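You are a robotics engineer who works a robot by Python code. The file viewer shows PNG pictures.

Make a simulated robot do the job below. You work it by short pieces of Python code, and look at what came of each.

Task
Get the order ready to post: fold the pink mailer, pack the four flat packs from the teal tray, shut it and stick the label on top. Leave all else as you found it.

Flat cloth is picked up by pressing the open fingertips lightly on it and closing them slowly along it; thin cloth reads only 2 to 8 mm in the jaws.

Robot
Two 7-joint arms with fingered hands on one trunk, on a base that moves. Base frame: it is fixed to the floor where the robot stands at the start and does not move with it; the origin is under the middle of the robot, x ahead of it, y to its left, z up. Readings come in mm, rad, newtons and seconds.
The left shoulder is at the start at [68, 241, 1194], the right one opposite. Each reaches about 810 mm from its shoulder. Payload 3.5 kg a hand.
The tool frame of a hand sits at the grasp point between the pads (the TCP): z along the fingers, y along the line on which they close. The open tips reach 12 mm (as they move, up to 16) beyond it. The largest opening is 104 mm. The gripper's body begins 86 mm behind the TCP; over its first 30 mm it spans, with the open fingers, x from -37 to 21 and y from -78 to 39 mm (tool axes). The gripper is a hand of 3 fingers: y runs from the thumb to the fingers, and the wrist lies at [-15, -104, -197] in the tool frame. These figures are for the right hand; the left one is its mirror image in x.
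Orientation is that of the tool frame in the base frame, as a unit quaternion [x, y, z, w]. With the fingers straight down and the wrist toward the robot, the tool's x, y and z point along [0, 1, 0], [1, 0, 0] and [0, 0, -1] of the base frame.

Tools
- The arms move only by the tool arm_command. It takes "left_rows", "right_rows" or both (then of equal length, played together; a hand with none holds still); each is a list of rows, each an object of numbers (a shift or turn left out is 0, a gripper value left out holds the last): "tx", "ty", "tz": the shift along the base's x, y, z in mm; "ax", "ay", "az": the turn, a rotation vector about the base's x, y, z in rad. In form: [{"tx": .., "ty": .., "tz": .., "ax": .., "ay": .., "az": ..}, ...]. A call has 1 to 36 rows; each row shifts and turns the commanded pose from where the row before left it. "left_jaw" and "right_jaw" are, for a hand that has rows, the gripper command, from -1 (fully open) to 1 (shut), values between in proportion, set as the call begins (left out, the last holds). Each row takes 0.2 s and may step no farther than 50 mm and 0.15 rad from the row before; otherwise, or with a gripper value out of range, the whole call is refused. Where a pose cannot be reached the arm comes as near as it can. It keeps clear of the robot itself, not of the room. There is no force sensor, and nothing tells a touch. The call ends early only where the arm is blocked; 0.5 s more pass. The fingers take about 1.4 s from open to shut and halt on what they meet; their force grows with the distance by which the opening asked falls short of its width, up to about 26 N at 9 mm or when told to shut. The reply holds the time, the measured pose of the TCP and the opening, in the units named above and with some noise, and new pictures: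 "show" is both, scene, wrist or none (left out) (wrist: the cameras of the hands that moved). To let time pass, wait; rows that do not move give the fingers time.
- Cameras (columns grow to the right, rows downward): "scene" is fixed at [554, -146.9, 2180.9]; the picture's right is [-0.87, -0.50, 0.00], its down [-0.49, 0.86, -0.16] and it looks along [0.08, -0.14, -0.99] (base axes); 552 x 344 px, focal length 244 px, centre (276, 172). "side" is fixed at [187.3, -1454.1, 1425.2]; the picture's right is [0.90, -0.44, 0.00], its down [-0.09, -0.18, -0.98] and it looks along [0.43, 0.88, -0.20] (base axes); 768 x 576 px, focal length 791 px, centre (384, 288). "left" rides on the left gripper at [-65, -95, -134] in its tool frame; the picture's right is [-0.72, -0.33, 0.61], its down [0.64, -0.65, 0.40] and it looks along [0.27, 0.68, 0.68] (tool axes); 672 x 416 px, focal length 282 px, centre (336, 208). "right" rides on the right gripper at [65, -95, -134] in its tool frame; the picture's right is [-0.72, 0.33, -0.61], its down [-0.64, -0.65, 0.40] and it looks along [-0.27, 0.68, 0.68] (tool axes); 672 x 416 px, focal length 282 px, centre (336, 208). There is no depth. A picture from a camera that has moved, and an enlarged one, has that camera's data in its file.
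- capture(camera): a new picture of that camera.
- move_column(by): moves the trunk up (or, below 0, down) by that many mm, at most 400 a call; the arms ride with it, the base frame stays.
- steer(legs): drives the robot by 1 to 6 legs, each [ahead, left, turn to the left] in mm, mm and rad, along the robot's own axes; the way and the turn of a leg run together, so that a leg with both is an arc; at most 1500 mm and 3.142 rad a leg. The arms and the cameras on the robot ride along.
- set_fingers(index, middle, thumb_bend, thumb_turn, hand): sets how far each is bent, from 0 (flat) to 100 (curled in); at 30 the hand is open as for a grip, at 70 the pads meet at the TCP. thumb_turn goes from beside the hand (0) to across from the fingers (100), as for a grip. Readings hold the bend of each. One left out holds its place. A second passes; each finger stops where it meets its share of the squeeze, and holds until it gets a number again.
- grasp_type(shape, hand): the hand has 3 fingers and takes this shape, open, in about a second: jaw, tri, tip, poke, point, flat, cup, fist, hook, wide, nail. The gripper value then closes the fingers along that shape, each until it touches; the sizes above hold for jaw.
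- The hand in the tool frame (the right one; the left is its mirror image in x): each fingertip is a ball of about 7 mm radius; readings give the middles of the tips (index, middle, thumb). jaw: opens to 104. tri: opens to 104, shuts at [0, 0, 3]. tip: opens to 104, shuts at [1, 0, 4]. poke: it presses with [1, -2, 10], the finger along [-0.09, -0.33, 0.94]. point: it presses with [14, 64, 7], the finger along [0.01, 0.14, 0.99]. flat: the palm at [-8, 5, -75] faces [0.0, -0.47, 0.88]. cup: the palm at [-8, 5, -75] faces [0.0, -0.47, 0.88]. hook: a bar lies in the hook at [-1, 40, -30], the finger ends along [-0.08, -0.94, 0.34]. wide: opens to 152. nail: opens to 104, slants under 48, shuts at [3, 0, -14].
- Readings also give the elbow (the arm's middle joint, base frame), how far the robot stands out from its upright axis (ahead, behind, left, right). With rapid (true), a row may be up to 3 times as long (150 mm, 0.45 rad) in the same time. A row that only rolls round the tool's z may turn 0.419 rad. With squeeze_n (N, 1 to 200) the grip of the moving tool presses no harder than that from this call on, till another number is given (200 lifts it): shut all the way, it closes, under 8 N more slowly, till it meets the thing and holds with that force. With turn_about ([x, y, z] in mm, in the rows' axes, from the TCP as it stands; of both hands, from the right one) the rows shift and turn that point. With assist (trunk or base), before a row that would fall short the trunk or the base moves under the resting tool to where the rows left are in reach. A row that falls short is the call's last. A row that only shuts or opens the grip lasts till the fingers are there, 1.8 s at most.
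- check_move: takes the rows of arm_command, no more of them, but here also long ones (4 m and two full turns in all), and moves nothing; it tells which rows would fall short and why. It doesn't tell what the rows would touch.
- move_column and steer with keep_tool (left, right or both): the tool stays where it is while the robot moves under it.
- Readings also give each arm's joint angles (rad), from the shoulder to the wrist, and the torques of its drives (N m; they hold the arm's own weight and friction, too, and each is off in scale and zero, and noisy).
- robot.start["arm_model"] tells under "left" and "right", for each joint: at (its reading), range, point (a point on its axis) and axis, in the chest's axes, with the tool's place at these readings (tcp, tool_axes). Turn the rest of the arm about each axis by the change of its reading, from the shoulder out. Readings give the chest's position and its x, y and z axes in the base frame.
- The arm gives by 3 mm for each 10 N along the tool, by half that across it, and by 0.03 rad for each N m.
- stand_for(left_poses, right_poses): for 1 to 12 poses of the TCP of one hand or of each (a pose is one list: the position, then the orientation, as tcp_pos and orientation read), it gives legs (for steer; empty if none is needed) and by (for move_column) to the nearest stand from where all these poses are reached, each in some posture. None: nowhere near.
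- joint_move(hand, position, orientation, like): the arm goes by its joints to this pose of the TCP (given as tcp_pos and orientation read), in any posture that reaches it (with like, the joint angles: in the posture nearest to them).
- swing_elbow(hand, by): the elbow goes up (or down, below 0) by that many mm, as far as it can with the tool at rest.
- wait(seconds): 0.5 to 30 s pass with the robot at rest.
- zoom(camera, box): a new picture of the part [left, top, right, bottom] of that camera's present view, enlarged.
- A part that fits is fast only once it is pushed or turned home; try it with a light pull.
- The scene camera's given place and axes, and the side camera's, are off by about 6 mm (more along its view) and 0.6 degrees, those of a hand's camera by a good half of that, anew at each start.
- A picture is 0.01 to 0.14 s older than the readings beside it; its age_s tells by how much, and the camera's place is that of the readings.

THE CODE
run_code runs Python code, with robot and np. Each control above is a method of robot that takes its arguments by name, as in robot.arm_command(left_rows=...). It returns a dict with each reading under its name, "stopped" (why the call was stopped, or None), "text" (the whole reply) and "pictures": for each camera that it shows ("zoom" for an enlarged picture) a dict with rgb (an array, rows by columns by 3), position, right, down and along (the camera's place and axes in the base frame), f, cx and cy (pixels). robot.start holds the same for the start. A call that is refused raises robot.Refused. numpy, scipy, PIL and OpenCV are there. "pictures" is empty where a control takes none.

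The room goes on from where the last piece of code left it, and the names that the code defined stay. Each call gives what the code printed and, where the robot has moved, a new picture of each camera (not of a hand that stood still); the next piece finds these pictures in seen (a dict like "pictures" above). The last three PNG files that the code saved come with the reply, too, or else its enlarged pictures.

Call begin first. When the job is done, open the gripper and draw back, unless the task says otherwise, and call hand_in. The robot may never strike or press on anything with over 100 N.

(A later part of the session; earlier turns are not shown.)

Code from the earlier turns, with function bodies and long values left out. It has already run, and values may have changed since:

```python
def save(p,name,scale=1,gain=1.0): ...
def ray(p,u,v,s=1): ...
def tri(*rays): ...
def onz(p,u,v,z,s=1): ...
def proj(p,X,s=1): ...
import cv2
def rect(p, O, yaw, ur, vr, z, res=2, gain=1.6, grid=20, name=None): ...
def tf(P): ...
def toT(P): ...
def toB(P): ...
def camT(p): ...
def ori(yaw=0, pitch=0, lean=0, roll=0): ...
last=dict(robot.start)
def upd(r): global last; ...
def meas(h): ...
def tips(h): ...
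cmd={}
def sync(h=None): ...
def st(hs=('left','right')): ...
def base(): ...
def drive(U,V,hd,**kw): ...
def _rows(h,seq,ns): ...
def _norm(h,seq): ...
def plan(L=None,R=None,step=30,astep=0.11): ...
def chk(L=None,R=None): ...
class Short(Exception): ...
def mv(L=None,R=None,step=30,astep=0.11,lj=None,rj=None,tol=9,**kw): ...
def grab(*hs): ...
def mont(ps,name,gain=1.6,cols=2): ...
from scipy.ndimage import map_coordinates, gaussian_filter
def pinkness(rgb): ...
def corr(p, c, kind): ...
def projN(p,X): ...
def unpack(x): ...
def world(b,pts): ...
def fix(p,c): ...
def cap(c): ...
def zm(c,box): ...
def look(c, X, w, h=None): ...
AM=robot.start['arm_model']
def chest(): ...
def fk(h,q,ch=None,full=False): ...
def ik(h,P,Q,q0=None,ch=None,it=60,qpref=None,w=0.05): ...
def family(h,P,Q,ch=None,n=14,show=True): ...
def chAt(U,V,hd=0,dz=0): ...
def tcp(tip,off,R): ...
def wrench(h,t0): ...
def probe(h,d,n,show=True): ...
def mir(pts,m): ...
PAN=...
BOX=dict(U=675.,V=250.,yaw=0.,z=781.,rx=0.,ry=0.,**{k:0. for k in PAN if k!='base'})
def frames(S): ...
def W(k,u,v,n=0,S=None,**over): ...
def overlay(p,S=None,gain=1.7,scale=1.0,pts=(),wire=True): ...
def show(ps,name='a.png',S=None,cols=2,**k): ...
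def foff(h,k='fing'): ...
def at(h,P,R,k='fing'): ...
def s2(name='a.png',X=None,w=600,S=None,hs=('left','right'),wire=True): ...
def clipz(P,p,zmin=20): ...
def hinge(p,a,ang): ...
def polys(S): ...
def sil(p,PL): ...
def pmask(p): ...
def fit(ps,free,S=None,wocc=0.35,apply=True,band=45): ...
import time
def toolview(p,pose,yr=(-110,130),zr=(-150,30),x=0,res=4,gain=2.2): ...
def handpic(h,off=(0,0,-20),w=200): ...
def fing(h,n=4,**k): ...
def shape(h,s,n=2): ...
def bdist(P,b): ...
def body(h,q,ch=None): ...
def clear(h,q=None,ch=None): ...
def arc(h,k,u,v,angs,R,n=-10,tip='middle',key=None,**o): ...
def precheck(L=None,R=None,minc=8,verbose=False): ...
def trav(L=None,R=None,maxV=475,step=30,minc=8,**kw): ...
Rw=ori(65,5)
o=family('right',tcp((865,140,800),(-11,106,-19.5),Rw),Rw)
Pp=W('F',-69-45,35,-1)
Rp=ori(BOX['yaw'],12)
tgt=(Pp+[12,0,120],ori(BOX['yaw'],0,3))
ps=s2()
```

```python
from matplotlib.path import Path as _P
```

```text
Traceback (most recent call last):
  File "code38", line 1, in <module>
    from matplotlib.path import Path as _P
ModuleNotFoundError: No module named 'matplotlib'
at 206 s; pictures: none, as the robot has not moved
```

```python
def inpoly(pt,poly):
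    x,y=pt[:,0],pt[:,1];ins=np.zeros(len(pt),bool);n=len(poly)
    for i in range(n):
        (x1,y1),(x2,y2)=poly[i],poly[(i+1)%n]
        if y1!=y2: ins^=((y1>y)!=(y2>y))&(x<(x2-x1)*(y-y1)/(y2-y1)+x1)
    return ins
KEYS=list(PAN);EP=[];EN=[];EK=[]
for ki,k in enumerate(KEYS):
    poly=np.array(PAN[k][3],float)
    for a,b_ in zip(poly,np.roll(poly,-1,0)):
        Ln=np.linalg.norm(b_-a)
        if Ln<8: continue
        t=(b_-a)/Ln;nn=np.array([t[1],-t[0]])
        if inpoly(((a+b_)/2+nn)[None],poly)[0]: nn=-nn
        for s in np.linspace(3,Ln-3,max(1,int(Ln/7))): EP.append(a+t*s);EN.append(nn);EK.append(ki)
EP=np.array(EP);EN=np.array(EN);EK=np.array(EK);TH=2.0
def FM(S): F_=frames(S);return np.array([F_[k] for k in KEYS])
def wp(Fs,k,uv,n): return np.einsum('nij,nj->ni',Fs[k][:,:3],np.c_[uv,n,np.ones(len(uv))])
def visible(Fs,X,k,o):
    vis=np.ones(len(X),bool)
    for j,kk in enumerate(KEYS):
        Mi=np.linalg.inv(Fs[j]);a=(Mi@np.r_[o,1])[:3];B=X@Mi[:3,:3].T+Mi[:3,3];a[2]+=1;B[:,2]+=1
        hit=(a[2]*B[:,2]<0)&(abs(B[:,2])>1.6)&(k!=j)
        if hit.any():
            t=a[2]/(a[2]-B[hit,2]);vis[np.where(hit)[0][inpoly((a+(B[hit]-a)*t[:,None])[:,:2],PAN[kk][3])]]=False
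    return vis
def pinkmap(p):
    a=cv2.GaussianBlur(p['rgb'].astype(np.float32),(0,0),0.6);s=a.sum(-1)/3+6
    return np.where((a[...,1]+3)/(a[...,0]+3)>0.33,(a[...,0]-a[...,1])/s,0)*((a[...,2]-a[...,1])/s>-0.06)
def efit(ps,free,S=None,rngs=(25,18,12,8,5,4),apply=True,thr=0.2,quiet=False,prior=1.0):
    S=dict(S or BOX);x0=np.array([S[k] for k in free],float);x=x0.copy();PM=[pinkmap(p) for p in ps]
    sg=np.array([{'U':15,'V':15,'z':15,'yaw':6,'rx':6,'ry':6}.get(k,20) for k in free],float)/prior
    for rng in rngs:
        Fs=FM(dict(S,**dict(zip(free,x))));D=[]
        for p,pm in zip(ps,PM):
            X=wp(Fs,EK,EP,np.zeros(len(EP)));dv=p['position']-X;cs=(dv*Fs[EK][:,:3,2]).sum(1)/np.linalg.norm(dv,axis=1);n=np.where(cs>0,0,-TH)
            X=wp(Fs,EK,EP,n);a,z=projN(p,X);t=projN(p,wp(Fs,EK,EP+EN[:,::-1]*[1,-1],n))[0]-a;o=projN(p,wp(Fs,EK,EP+EN,n))[0]-a
            t/=np.linalg.norm(t,axis=1)[:,None]+1e-9;nr=t[:,::-1]*[1,-1];nr*=np.sign((o*nr).sum(1))[:,None];H,W_=pm.shape
            ok=(z>25)&(a[:,0]>3)&(a[:,0]<W_-3)&(a[:,1]>3)&(a[:,1]<H-3)&(abs(cs)>0.06)
            ok[ok]=visible(Fs,X[ok],EK[ok],p['position'])
            # drop hinge edges that are not on the outline
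            Xo=wp(Fs,EK,EP+EN*1.5,n);hin=np.zeros(len(EP),bool)
            for j,kk in enumerate(KEYS): hin|=inpoly(EP+EN*0.8,PAN[kk][3])&(EK!=j)
            m=sil(p,polys(dict(S,**dict(zip(free,x)))));aa=np.clip(a+nr*(3+3*p['f']/np.maximum(z,30))[:,None],0,[W_-1,H-1]).astype(int)
            ok&=~(hin&(m[aa[:,1],aa[:,0]]>0))
            idx=np.where(ok)[0];ds=np.arange(-rng-4,rng+.1,0.5);pts=a[idx,None]+ds[None,:,None]*nr[idx,None]
            v=map_coordinates(pm,[pts[...,1]-.5,pts[...,0]-.5],order=1,mode='nearest');pk=v>thr
            run=np.ones_like(pk)
            for s in range(6): run&=np.roll(pk,s,1)
            tr=run[:,:-1]&~pk[:,1:];tr[:,:6]=False
            cost=np.where(tr,abs(ds[:-1])[None],1e9);j=cost.argmin(1);g=cost.min(1)<1e8;r_=np.arange(len(idx))
            d=ds[j]+0.5*(v[r_,j]-thr)/(v[r_,j]-v[r_,j+1]+1e-9)-0.25
            idx=idx[g];D.append((idx,n[idx],a[idx]+d[g,None]*nr[idx],nr[idx],1/np.sqrt(0.6**2+(0.6*p['f']/z[idx])**2)))
        def res(x):
            Fs=FM(dict(S,**dict(zip(free,x))))
            return np.concatenate([((projN(p,wp(Fs,EK[i],EP[i],n))[0]-tg)*nr).sum(1)*w for p,(i,n,tg,nr,w) in zip(ps,D) if len(i)])
        for it in range(3):
            r=res(x);J=np.array([(res(x+np.eye(len(x))[i]*0.05)-r)/0.05 for i in range(len(x))]).T;c=max(1.2,rng/4);w=1/(1+(r/c)**2)
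            Hh=J.T@(J*w[:,None])/4+np.diag(1/sg**2);x=x-np.linalg.solve(Hh,J.T@(w*r)/4+(x-x0)/sg**2)
    sd=np.sqrt(np.diag(np.linalg.inv(Hh)));out={k:round(float(v),1) for k,v in zip(free,x)}
    if not quiet: print('efit',' '.join(f'{k}={v}'+(f'(+-{s:.0f})' if s>1.5 else '') for (k,v),s in zip(out.items(),sd)),'inl',int((abs(r)<2).sum()),'/',len(r))
    if apply: BOX.update(out)
    return out
def redraw(ps,name='a.png',S=None,wire=True):
    ims=[overlay(p,S or BOX,scale=672/p['rgb'].shape[1],wire=wire) for p in ps];ims=[i.crop((0,42,672,461)) if i.height>480 else i for i in ims];mont(ims,name)
BOX.update(rx=0,F=75,Sr=0,Sl=0,z=877)
t=time.time();efit(ps,['U','V','z','yaw','rx','ry','B','L','T','Sl','Sr','F','Wr']);print(time.time()-t);redraw(ps)
print(W('Wr',200,-164),W('Wr',244,-164),W('T',338,80),W('T',338,-80))
```

```text
efit U=673.3 V=279.6 z=876.0 yaw=1.8 rx=2.3 ry=18.6 B=3.3 L=-0.2 T=-0.3 Sl=0.5 Sr=0.8 F=80.6 Wr=0.5 inl 662 / 745
0.5273618698120117
[868.1 121.5 813.5] [910.5 122.7 801.7] [996.3 369.1 785.1] [999.2 209.3 779. ]
at 206 s; pictures: a.png
```

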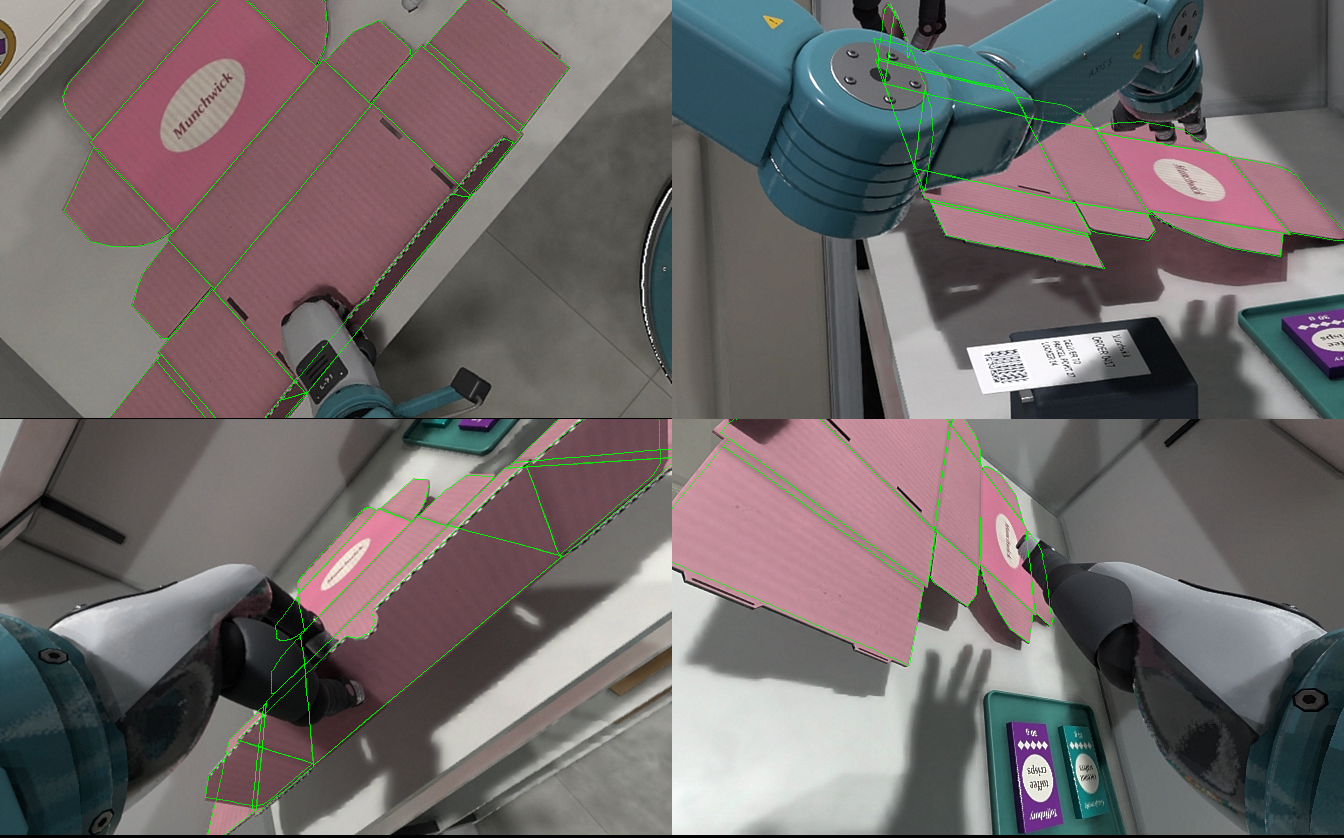

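```python
mv(L=(Pp+[12,0,130],ori(-4,0,-6)),step=8,astep=0.04)
BOX.update(rx=-4,z=890);ps=s2();efit(ps,['U','V','z','yaw','rx','ry','B','L','T','Sl','Sr','F','Wr'])
E=W('Wr',215,-164);print(E,W('Wr',180,-153),W('Ber',122,-174))
Rw=ori(68,6);d=np.array([np.cos(np.radians(68)),np.sin(np.radians(68)),0])
P0=np.r_[E[:2],797]-d*18
trav(R=[at('right',P0+[0,0,60],Rw,'middle'),at('right',P0,Rw,'middle')]);st(['right']);ps=s2()
```

```text
efit U=673.2 V=277.5 z=886.9 yaw=2.2 rx=-1.7 ry=20.8 B=3.4 L=0.2 T=-0.6 Sl=0.7 Sr=0.7 F=79.4 Wr=0.9 inl 638 / 743
[885.2 121.9 824.5] [851.2 131.5 834.3] [796.7 108.3 851.4]
{'right': ((20, 'printer', 'cam'), [551.0, -194.0, 1044.0])}
right tcp [831.9  11.8 765.8] err [ 2.  -1.9 -0.8] rot err 0.4 open 0.1 elbow [ 550.5 -193.9 1044. ] q [ 54.  22. -46.  40.  87. -48. -65.]
   tips [[855.1, 99.7, 796.3], [880.0, 103.5, 796.6], [814.0, 74.8, 818.3]] bend [1.0, 0.0, 70.0, 0.0]
at 209 s; pictures: scene, right, left, side, a.png
```

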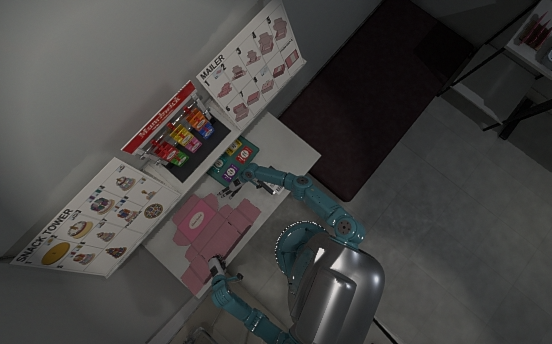

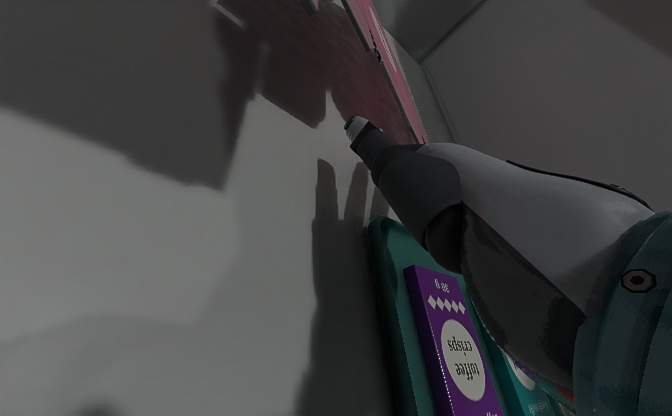

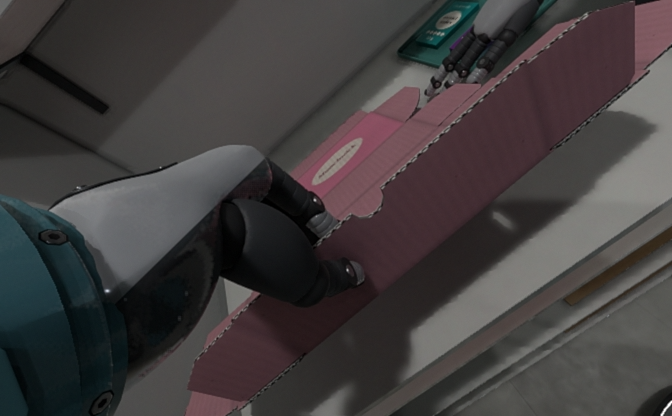

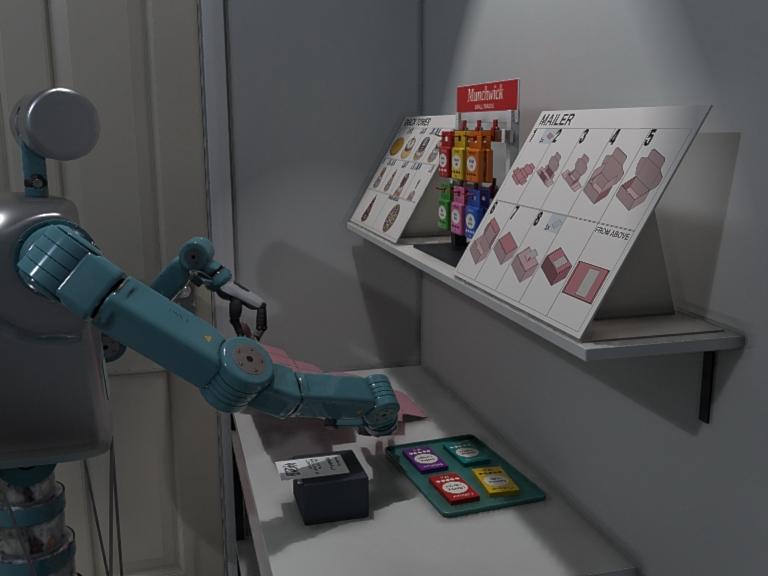

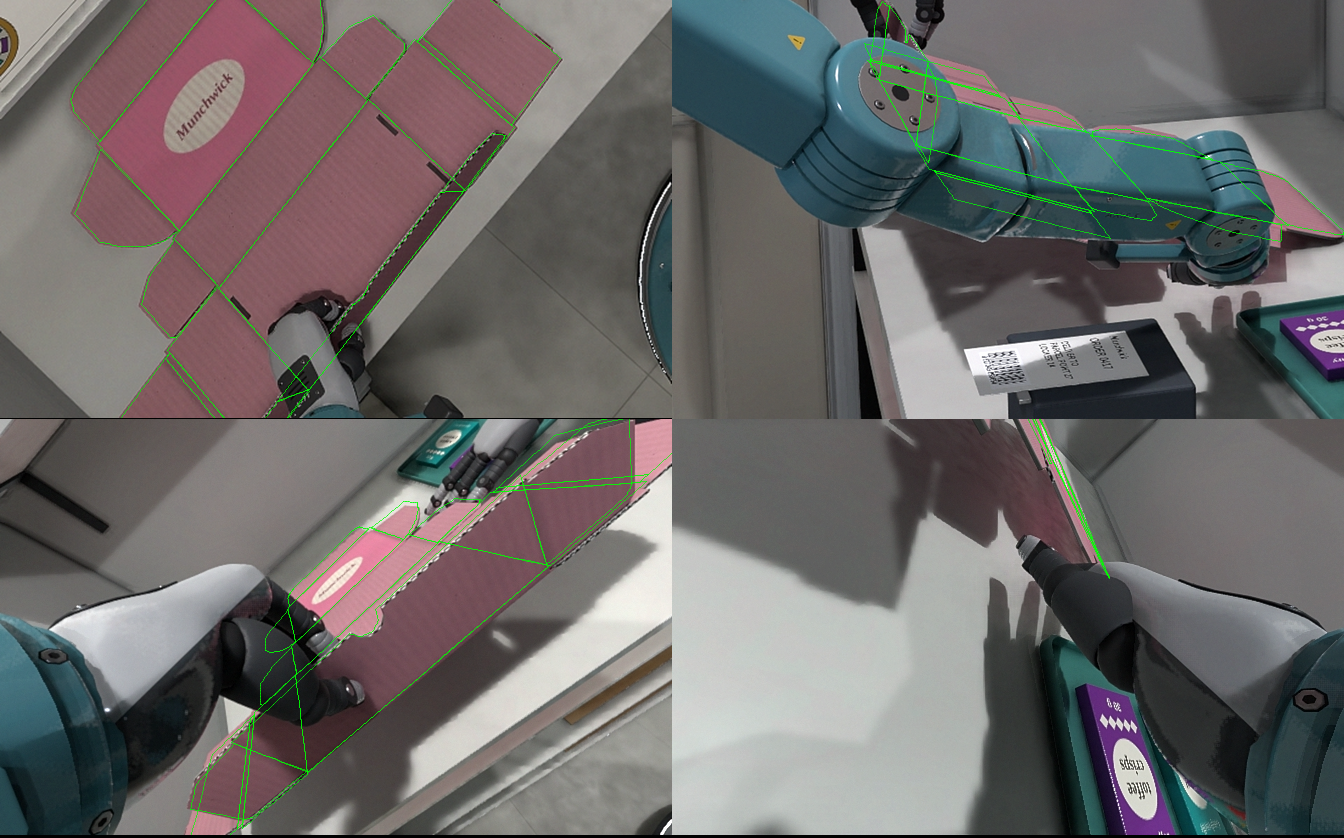

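```python
mv(R=at('right',(890,153,794),Rw,'middle'),step=10)
mv(L=[(Pp+[6,-3,60],ori(-3,6,-3)),(Pp+[2,-5,4],ori(-3,10,-1))],step=10,astep=0.05)
BOX.update(rx=0,ry=-3,z=786,U=673,V=270,yaw=0,B=10,F=88,Wr=10)
ps=s2();fit(ps,['U','V','z','yaw','ry','B','Wr']);efit(ps,['U','V','z','yaw','rx','ry','B','L','T','Sl','Sr','F','Wr','Ber']);redraw(ps);st()
```

```text
fit {'U': 683.5, 'V': 278.5, 'z': 782.0, 'yaw': 5.6, 'ry': 0.5, 'B': 10.0, 'Wr': -27.5}
efit U=682.2 V=277.3 z=792.4 yaw=5.9 rx=-3.0 ry=-3.7 B=1.1 L=2.3(+-2) T=-2.4 Sl=3.0 Sr=0.2 F=86.5 Wr=-52.0(+-3) Ber=-28.0 inl 543 / 672
left tcp [606.4 307.  830.9] err [0.8 0.7 0.9] rot err 0.2 open 0.0 elbow [208.9 385.8 935. ] q [ 10.  17. -22. 114.  11. -64.  11.]
   tips [[611.6, 300.9, 828.2], [610.7, 318.7, 827.4], [599.3, 306.9, 827.5]] bend [71.0, 71.0, 68.0, 100.0]
right tcp [841.7  59.8 763.7] err [ 0.3 -1.6  0.1] rot err 0.3 open 0.1 elbow [ 567.2 -126.1 1068.5] q [ 62.   9. -44.  18.  88. -47. -75.]
   tips [[864.9, 147.8, 793.9], [889.8, 151.6, 794.2], [823.8, 123.0, 816.0]] bend [1.0, 0.0, 70.0, 0.0]
at 214 s; pictures: scene, right, left, side, a.png
```

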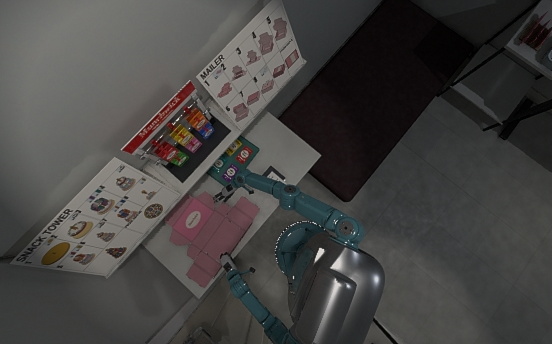

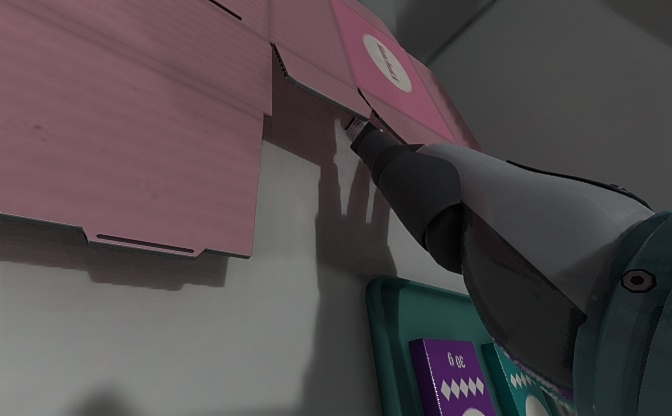

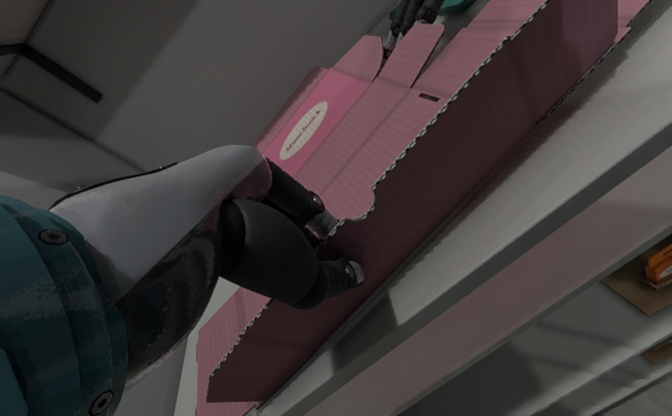

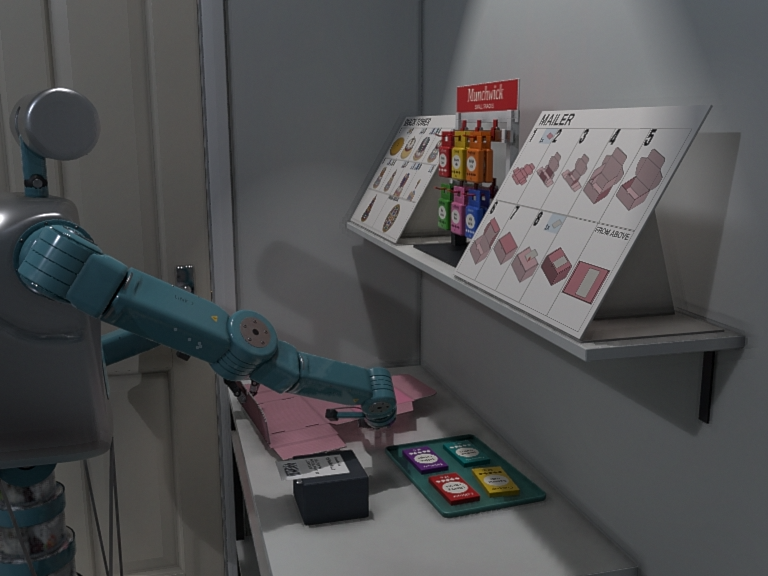

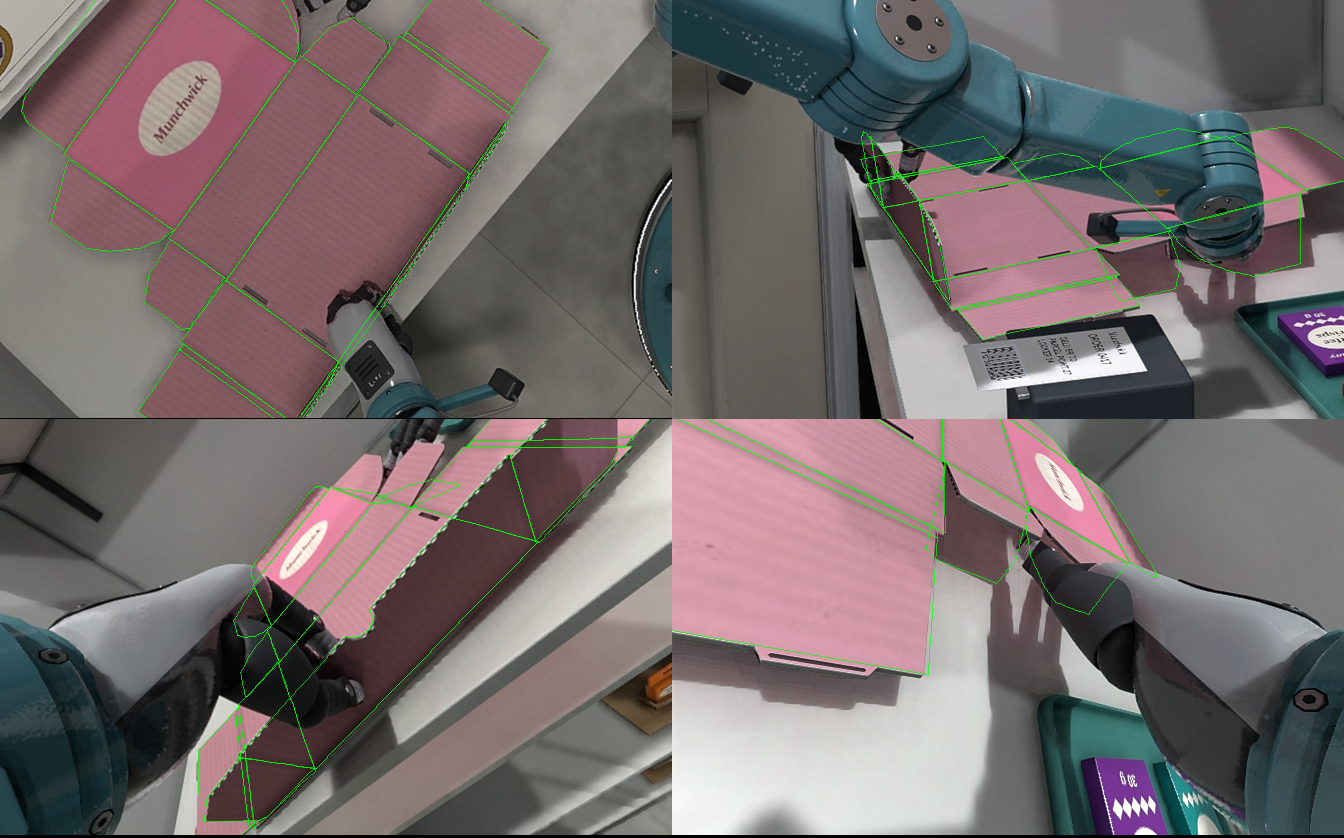

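```python
mv(L=(Pp+[-2,-10,3],ori(-11,10,-1)),R=at('right',(882,168,806),ori(72,8),'middle'),step=4,astep=0.03)
BOX.update(Wr=10,Ber=10,yaw=1,U=675,V=268,ry=-5,z=790,rx=-3)
ps=s2();efit(ps,['U','V','z','yaw','rx','ry','B','L','T','Sl','Sr','F','Wr','Ber'],thr=0.25);redraw(ps);st()
```

```text
efit U=680.4 V=274.9 z=792.1 yaw=7.3 rx=-2.6 ry=-6.5 B=4.3 L=-0.9 T=-1.7 Sl=3.6 Sr=1.5 F=87.2 Wr=2.4 Ber=-7.4 inl 588 / 693
left tcp [602.7 302.2 829.7] err [1.  0.9 0.7] rot err 0.2 open 0.0 elbow [204.9 405.3 941.5] q [ 11.  21. -23. 114.  20. -61.   5.]
   tips [[608.4, 294.8, 828.4], [606.2, 312.2, 827.1], [594.6, 304.3, 826.0]] bend [71.0, 71.0, 68.0, 100.0]
right tcp [841.9  69.8 771.2] err [ 1.7 -4.6 -0.8] rot err 1.1 open 0.1 elbow [ 567.7 -117.9 1079.4] q [ 63.   8. -46.  15.  93. -48. -81.]
   tips [[860.2, 157.9, 804.1], [884.9, 162.9, 804.9], [820.3, 130.3, 824.7]] bend [1.0, 0.0, 70.0, 0.0]
at 216 s; pictures: scene, right, left, side, a.png
```

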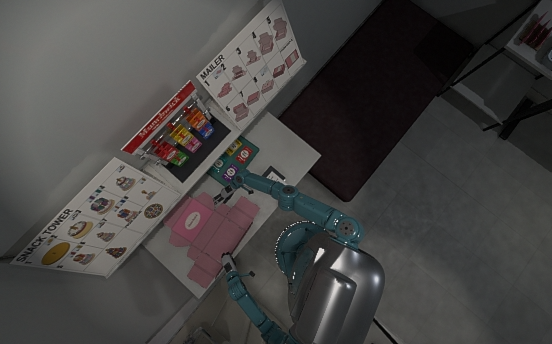

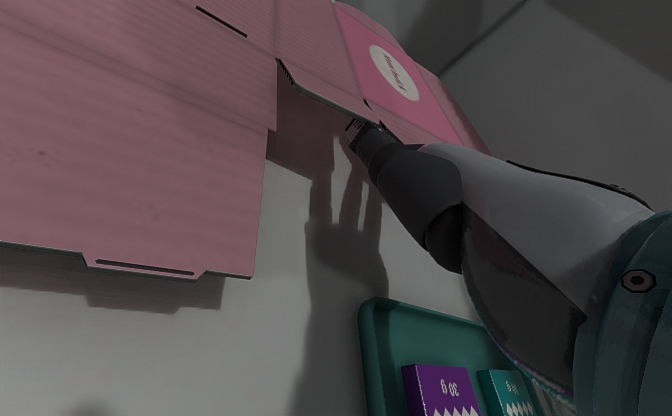

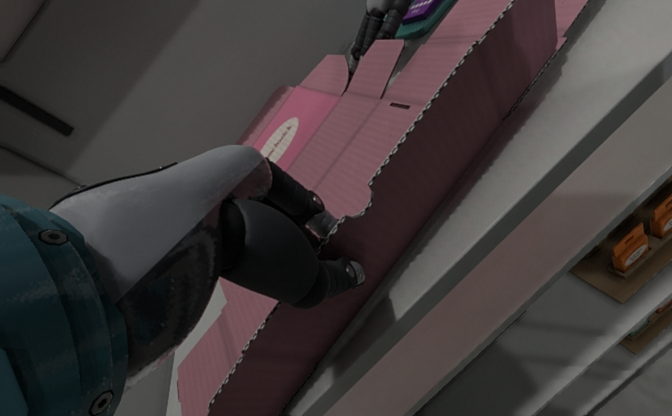

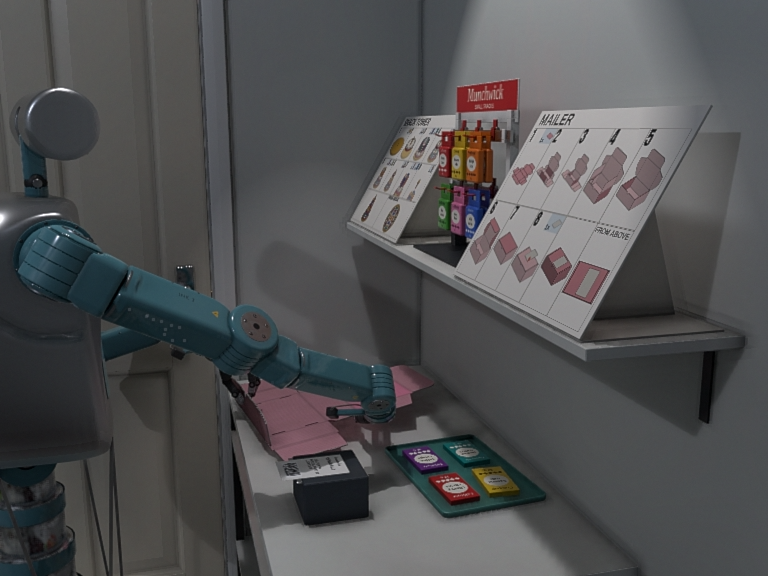

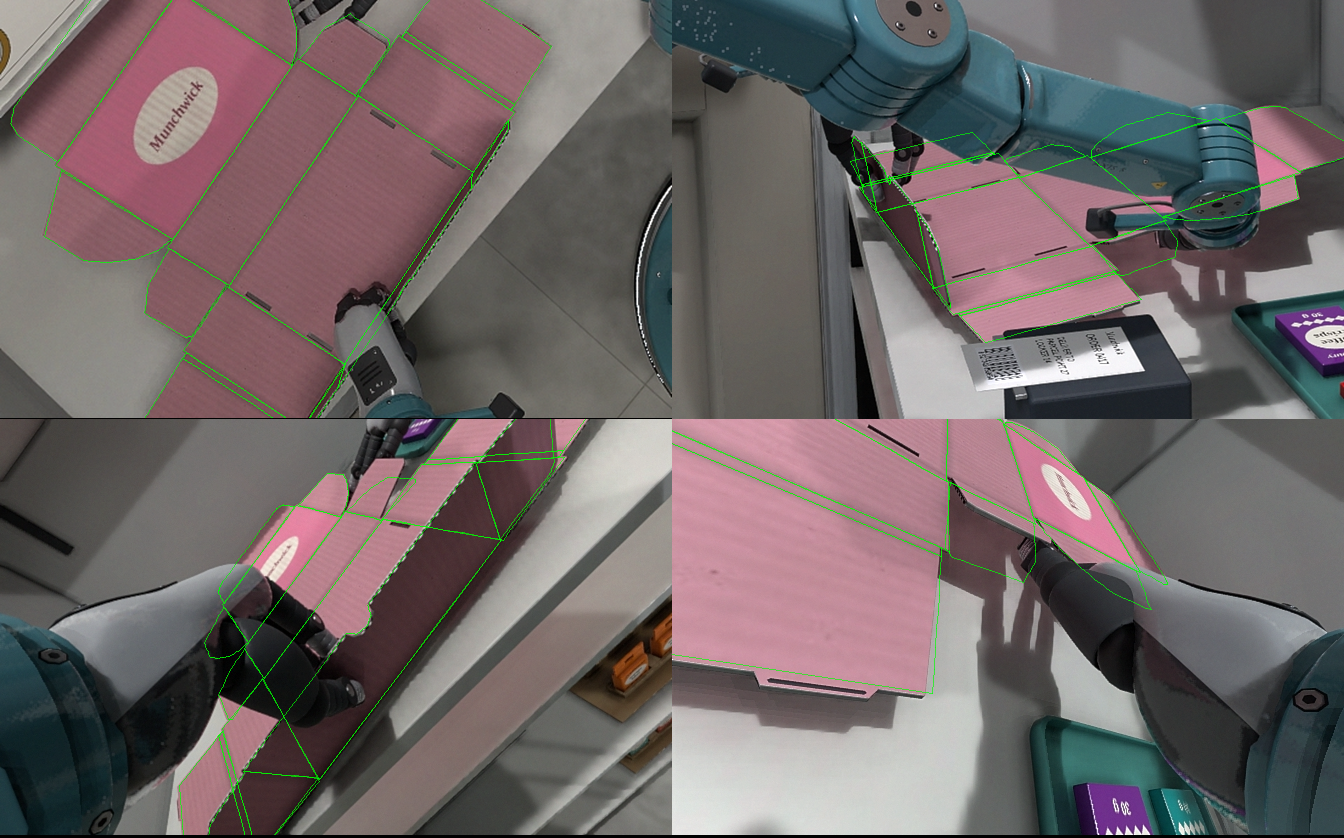

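```python
mv(L=(Pp+[-16,-18,1],ori(0,10,-1)),R=at('right',(866,150,808),ori(72,8),'middle'),step=5,astep=0.05)
mv(L=(None,),lj=0.1,squeeze_n=200);
BOX.update(U=666,V=262)
ps=s2();efit(ps,['U','V','z','yaw','rx','ry','B','L','T','Sl','Sr','F'],thr=0.25);print(tips('right'),W('Wr',215,-164))
mv(L=(cmd['left'][0]+[0,0,75],),step=15)
mv(L=(None,),lj=-0.15)
H=W('base',8,10);Rh=ori(BOX['yaw']-10,0)
mv(L=[((H[0],H[1],895),Rh),((H[0],H[1],815),Rh)],step=20);st();ps=s2()
```

```text
efit U=663.5 V=266.9 z=801.8 yaw=5.0 rx=-7.5 ry=0.8 B=4.4 L=-0.6 T=-0.7 Sl=4.9 Sr=-10.0 F=84.0 inl 519 / 623
[[843.6 140.1 804.9]
 [867.  145.1 806. ]
 [802.4 111.7 826.5]] [891.6 125.4 833.1]
left tcp [670.9 277.7 814.7] err [ 0.4  0.2 -0.3] rot err 0.4 open 57.5 elbow [307.1 383.8 959.9] q [ 30.  13. -33.  93.  15. -70.  15.]
   tips [[707.6, 269.3, 810.4], [708.7, 285.3, 810.5], [633.8, 280.9, 811.7]] bend [47.0, 47.0, 50.0, 100.0]
right tcp [824.1  51.8 772.1] err [-0.1 -4.6 -1.9] rot err 0.7 open 0.1 elbow [ 555.8 -177.8 1044.8] q [ 55.  19. -49.  40.  89. -47. -65.]
   tips [[842.4, 140.2, 806.0], [867.0, 145.1, 805.7], [802.3, 111.6, 826.2]] bend [1.0, 0.0, 70.0, 0.0]
at 223 s; pictures: scene, right, left, side, a.png
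```

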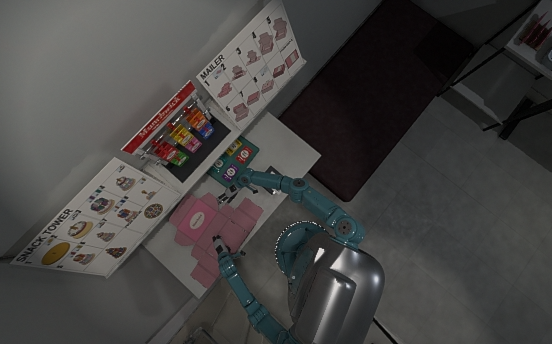

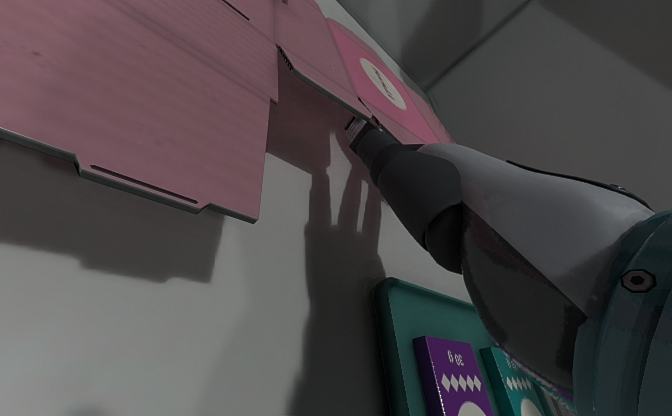

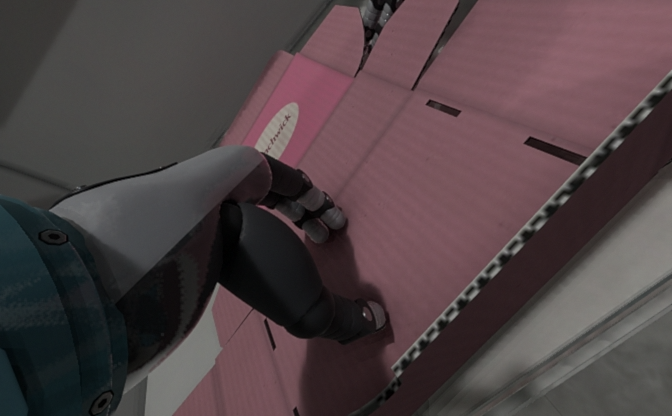

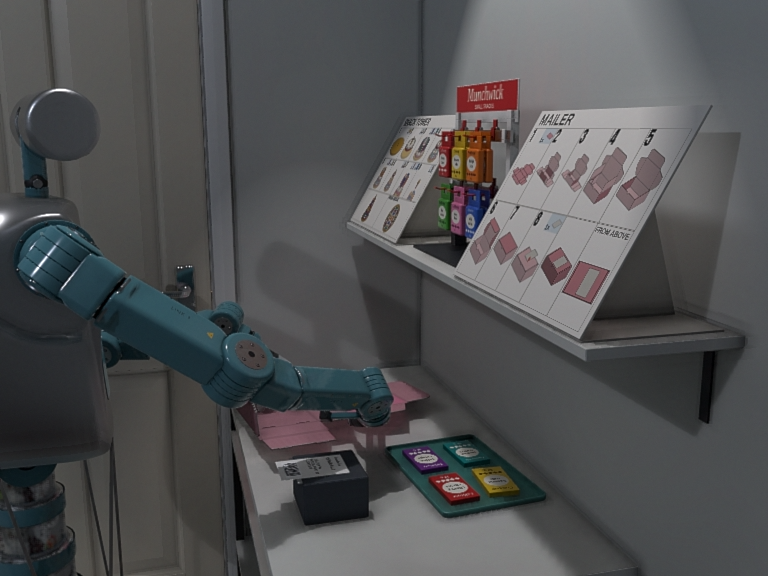

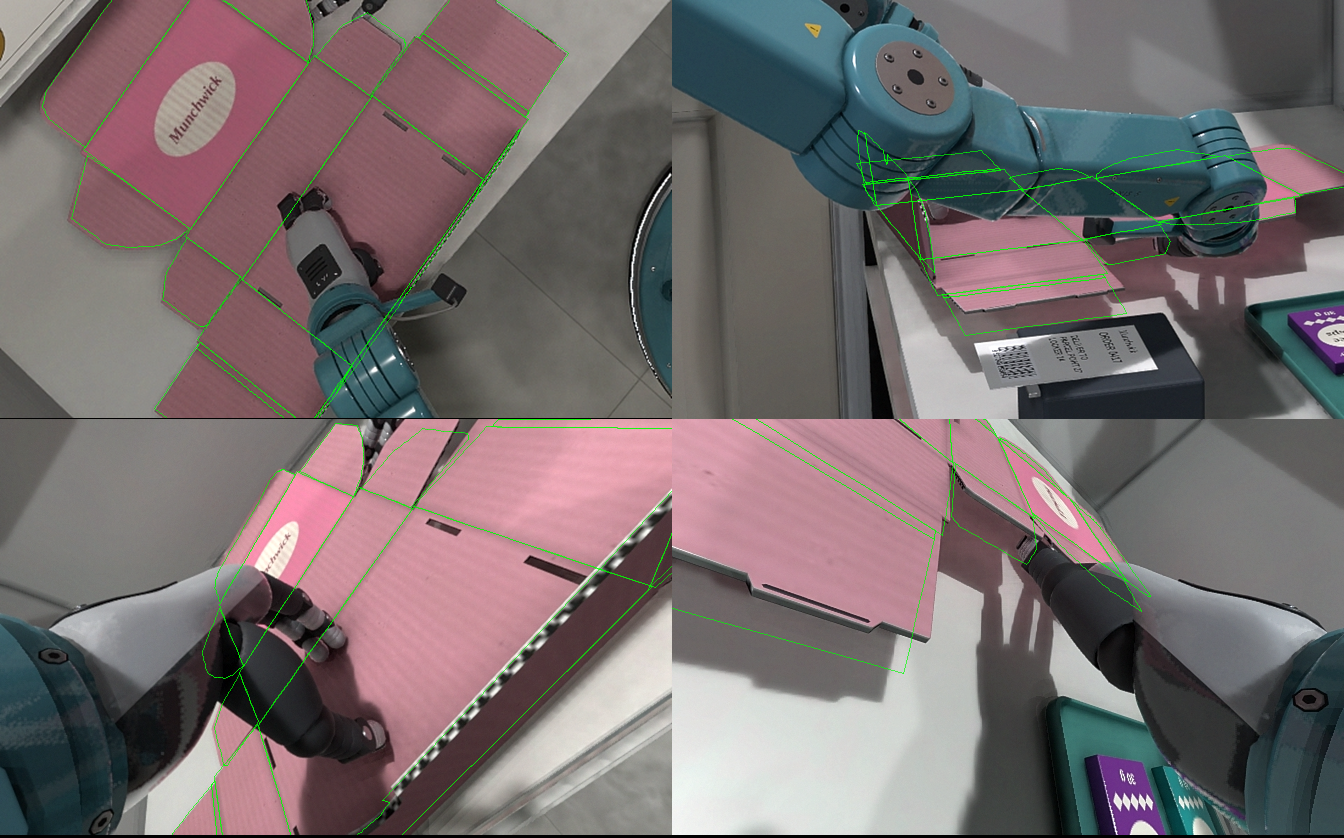

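```python
sync('right')
mv(L=((H[0],H[1],803),Rh),step=4)
mv(L=((H[0],H[1],795),Rh),R=at('right',(871,158,806),ori(74,10),'middle'),step=3,tol=14)
mv(L=((H[0],H[1],785),Rh),R=at('right',(873,167,808),ori(76,12),'middle'),step=3,tol=14);st()
BOX.update(z=781,rx=0,ry=0,Sl=0,Sr=0,B=14,Wr=25,Ber=25,F=88)
ps=s2();efit(ps,['U','V','yaw','B','L','T','F','Wr','Ber'],thr=0.25);redraw(ps)
```

```text
left tcp [674.6 278.7 794.8] err [4.  1.3 9.8] rot err 0.5 open 59.2 elbow [303.4 379.8 962.3] q [ 29.  12. -34.  90.  14. -66.  15.]
   tips [[710.6, 269.6, 791.2], [712.4, 286.3, 790.9], [636.6, 282.0, 791.9]] bend [47.0, 47.0, 48.0, 100.0]
right tcp [832.3  66.9 768.6] err [-5.7 -5.4  1.4] rot err 2.4 open 0.1 elbow [ 572.6 -107.7 1081.3] q [ 65.   6. -41.   8.  97. -51. -91.]
   tips [[845.5, 154.7, 806.4], [870.2, 161.4, 806.6], [806.7, 123.2, 824.9]] bend [1.0, 0.0, 70.0, 0.0]
efit U=665.3 V=269.3 yaw=9.5 B=12.7 L=5.3 T=-1.8 F=84.9 Wr=18.7 Ber=21.1 inl 549 / 659
at 227 s; pictures: scene, right, left, side, a.png
```

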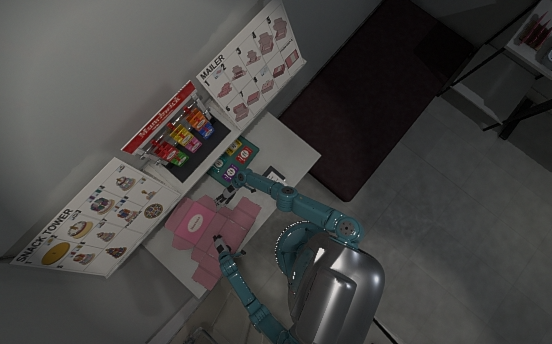

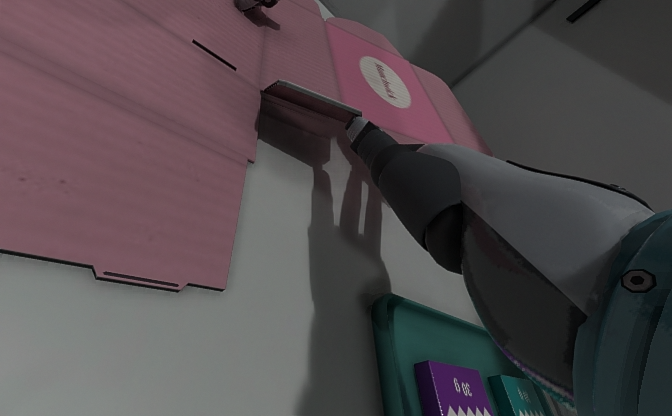

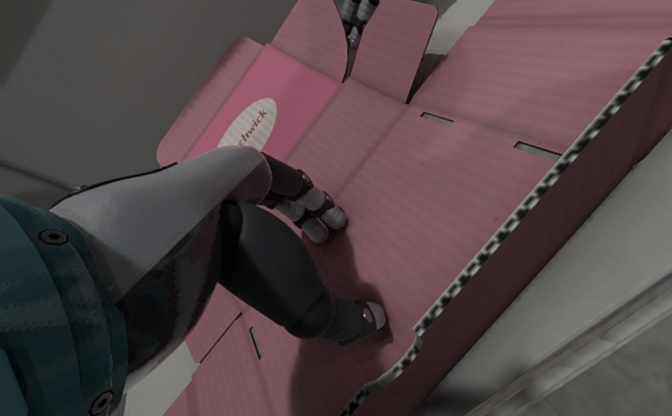

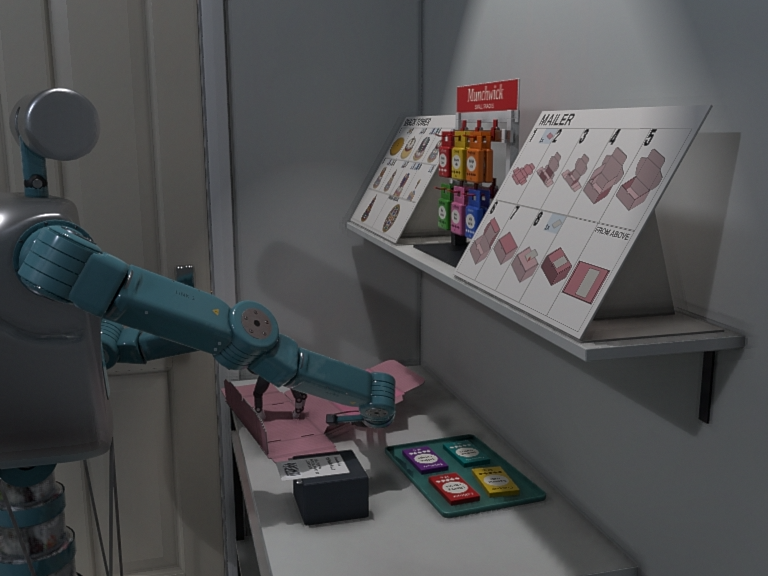

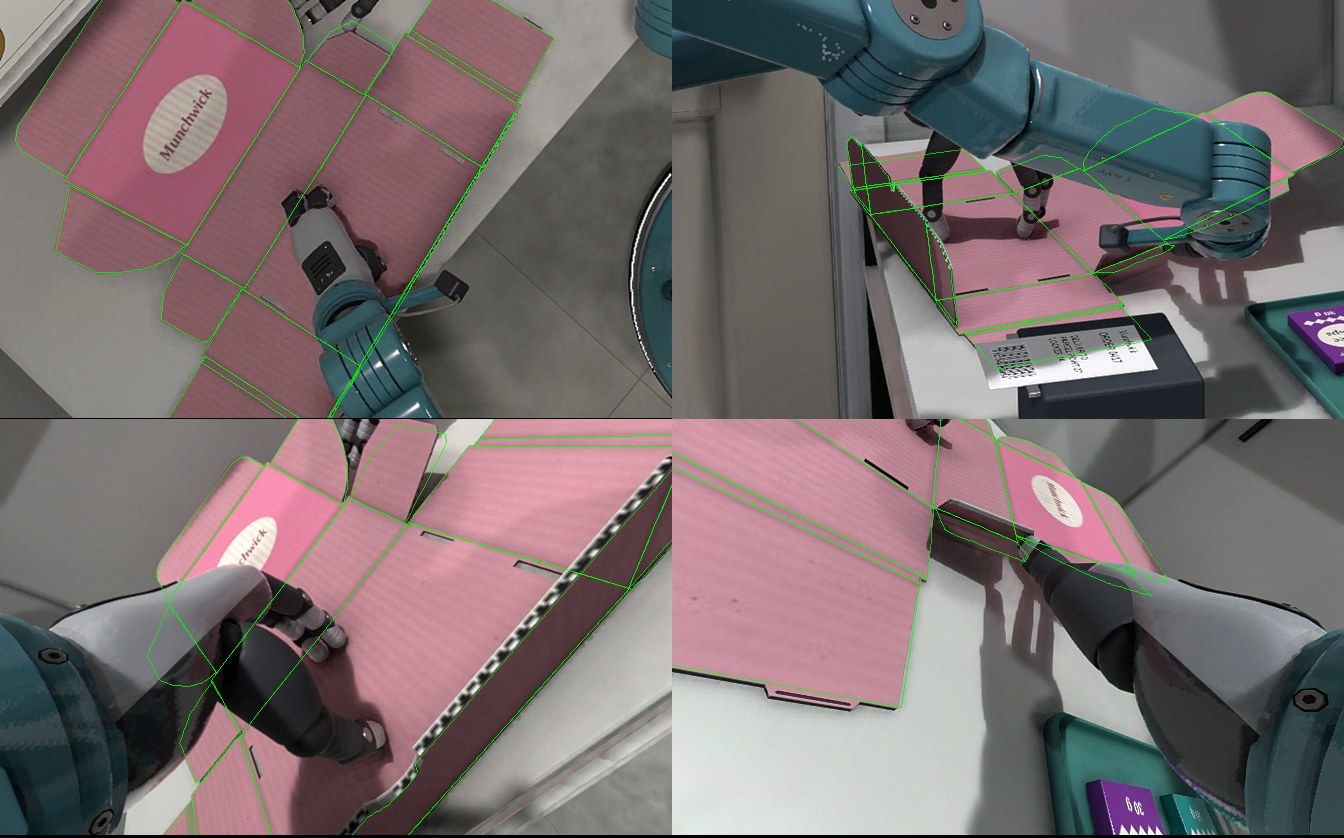

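```python
sync('right')
def lidpath(Bs):
    out=[]
    for B in Bs:
        v=np.interp(B,[15,30,50,130],[-139,-130,-112,-100]);y=np.interp(B,[15,35,60,130],[73,74,82,85]);pit=np.interp(B,[15,45,70,100,130],[11,20,20,12,8])
        out.append(at('right',W('L',190,v,-11,B=B,L=8),ori(y,pit),'middle'))
    return out
pa=lidpath(range(18,67,8));print([p[0].round().tolist() for p in pa[:2]],cmd['right'][0])
precheck(R=pa,verbose=True)
mv(R=pa,step=10,tol=12);st()
BOX.update(B=60,L=15)
ps=s2();efit(ps,['U','V','yaw','B','L','T','Wr','Ber'],thr=0.25);redraw(ps)
```

```text
[[832.0, 72.0, 774.0], [827.0, 77.0, 786.0]] [832.3  66.9 768.6]
Traceback (most recent call last):
  File "code45", line 9, in <module>
    precheck(R=pa,verbose=True)
    ~~~~~~~~^^^^^^^^^^^^^^^^^^^
  File "code36", line 7, in precheck
    if e>0.01: raise Short(f'unreachable {h} {P} q={np.degrees(q).round()}')
               ^^^^^^^^^^^^^^^^^^^^^^^^^^^^^^^^^^^^^^^^^^^^^^^^^^^^^^^^^^^^^
Short: unreachable right [826.6  77.4 786. ] q=[ 67.   4. -39.   2. 102. -53. -97.]
at 227 s; pictures: none, as the robot has not moved
```

```python
c0=cmd['left']
r=upd(robot.move_column(by=-50,keep_tool='both'));print(r['text'][-300:]);st();print(chest()[0])
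sync('right')
pa=lidpath(range(18,67,8));precheck(R=pa,verbose=True)
```

```text
, approached as far as the arm can: row 1
trunk travel left (down, up): [-317.0, 437.0]
robot x, y, heading: [195.9, 14.9, 0.067]
stands out: [699.0, 240.0, 359.0, 339.0]
chest position: [234.7, 16.7, 1224.4]
chest axes: [[0.9913, 0.067, -0.1131], [-0.0674, 0.9977, 0.0002], [0.1129, 0.0074, 0.9936]]
left tcp [674.9 278.9 795.3] err [ 4.3  1.4 10.3] rot err 0.5 open 61.0 elbow [302.8 380.5 953.9] q [ 29.  12. -34.  91.  14. -67.  15.]
   tips [[710.9, 269.8, 791.7], [712.7, 286.5, 791.4], [638.3, 282.2, 791.2]] bend [47.0, 47.0, 45.0, 100.0]
right tcp [834.5  67.3 769.1] err [2.2 0.3 0.5] rot err 0.3 open 0.1 elbow [ 574.9  -97.7 1091.2] q [ 67.   4. -41.   2.  99. -52. -95.]
   tips [[847.7, 155.0, 807.0], [870.7, 160.4, 806.3], [807.4, 122.6, 824.9]] bend [1.0, 1.0, 32.0, 0.0]
[ 227.    62.  1224.4]
Traceback (most recent call last):
  File "code46", line 4, in <module>
    pa=lidpath(range(18,67,8));precheck(R=pa,verbose=True)
                               ~~~~~~~~^^^^^^^^^^^^^^^^^^^
  File "code36", line 7, in precheck
    if e>0.01: raise Short(f'unreachable {h} {P} q={np.degrees(q).round()}')
               ^^^^^^^^^^^^^^^^^^^^^^^^^^^^^^^^^^^^^^^^^^^^^^^^^^^^^^^^^^^^^
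Short: unreachable right [828.3  78.6 787. ] q=[ 68.   4. -41.   2. 103. -53. -97.]
at 228 s; pictures: scene, side
```

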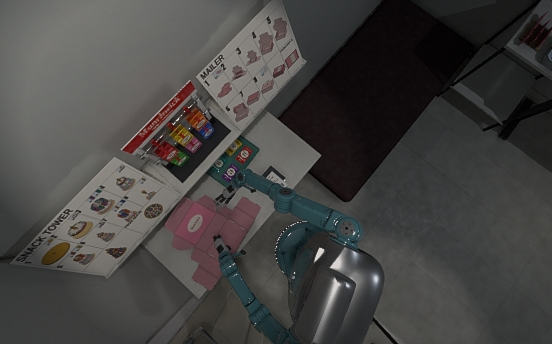

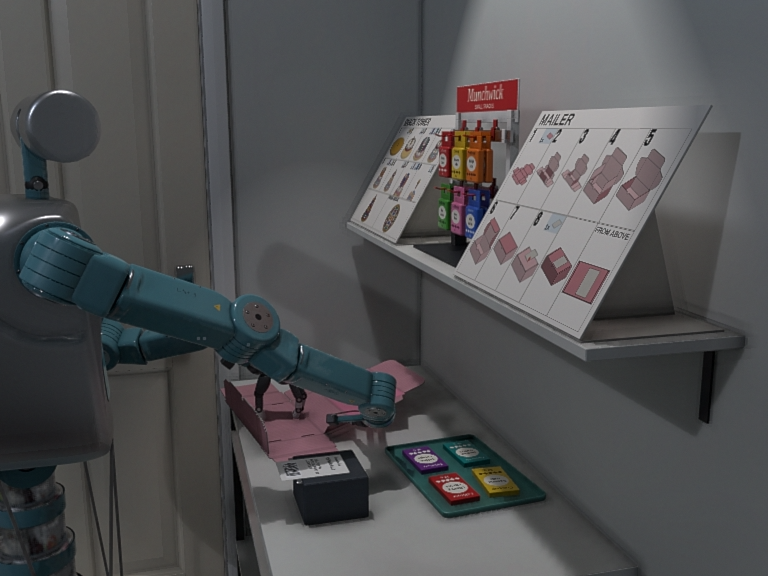

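```python
LOG=[]
def upd(r):
    for k,v in r.items():
        if k not in('pictures',): last[k]=v
    if r.get('stopped'): print('STOPPED:',r['stopped'])
    LOG.append({k:last[k] for k in last if k not in('pictures','text','arm_model')}|{'err':{h:meas(h)[0]-cmd[h][0] for h in cmd}})
    return r
print(last['left_joint torques'])
def lidpath(Bs):
    out=[]
    for B in Bs:
        v=np.interp(B,[15,30,50,130],[-140,-131,-114,-100]);y=np.interp(B,[15,35,60,130],[72,71,80,85]);pit=np.interp(B,[15,35,60,100,130],[10,11,18,12,8])
        out.append(at('right',W('L',190,v,-11,B=B,L=8),ori(y,pit),'middle'))
    return out
pa=lidpath(range(18,67,8));precheck(R=pa,verbose=True)
mv(L=(cmd['left'][0]+[0,0,-1],),tol=16);print(last['left_joint torques']);st(['left'])
mv(R=pa,step=10,tol=12);st()
BOX.update(B=60,L=15)
ps=s2();efit(ps,['U','V','yaw','B','L','T','Wr','Ber'],thr=0.25);redraw(ps)
```

```text
[6.33, -0.18, 1.26, 1.31, 0.49, -0.52, -0.13]
Traceback (most recent call last):
  File "code47", line 15, in <module>
    pa=lidpath(range(18,67,8));precheck(R=pa,verbose=True)
                               ~~~~~~~~^^^^^^^^^^^^^^^^^^^
  File "code36", line 7, in precheck
    if e>0.01: raise Short(f'unreachable {h} {P} q={np.degrees(q).round()}')
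               ^^^^^^^^^^^^^^^^^^^^^^^^^^^^^^^^^^^^^^^^^^^^^^^^^^^^^^^^^^^^^
Short: unreachable right [831.5  72.2 778.1] q=[ 68.   4. -43.   2.  99. -51. -92.]
at 228 s; pictures: none, as the robot has not moved
```

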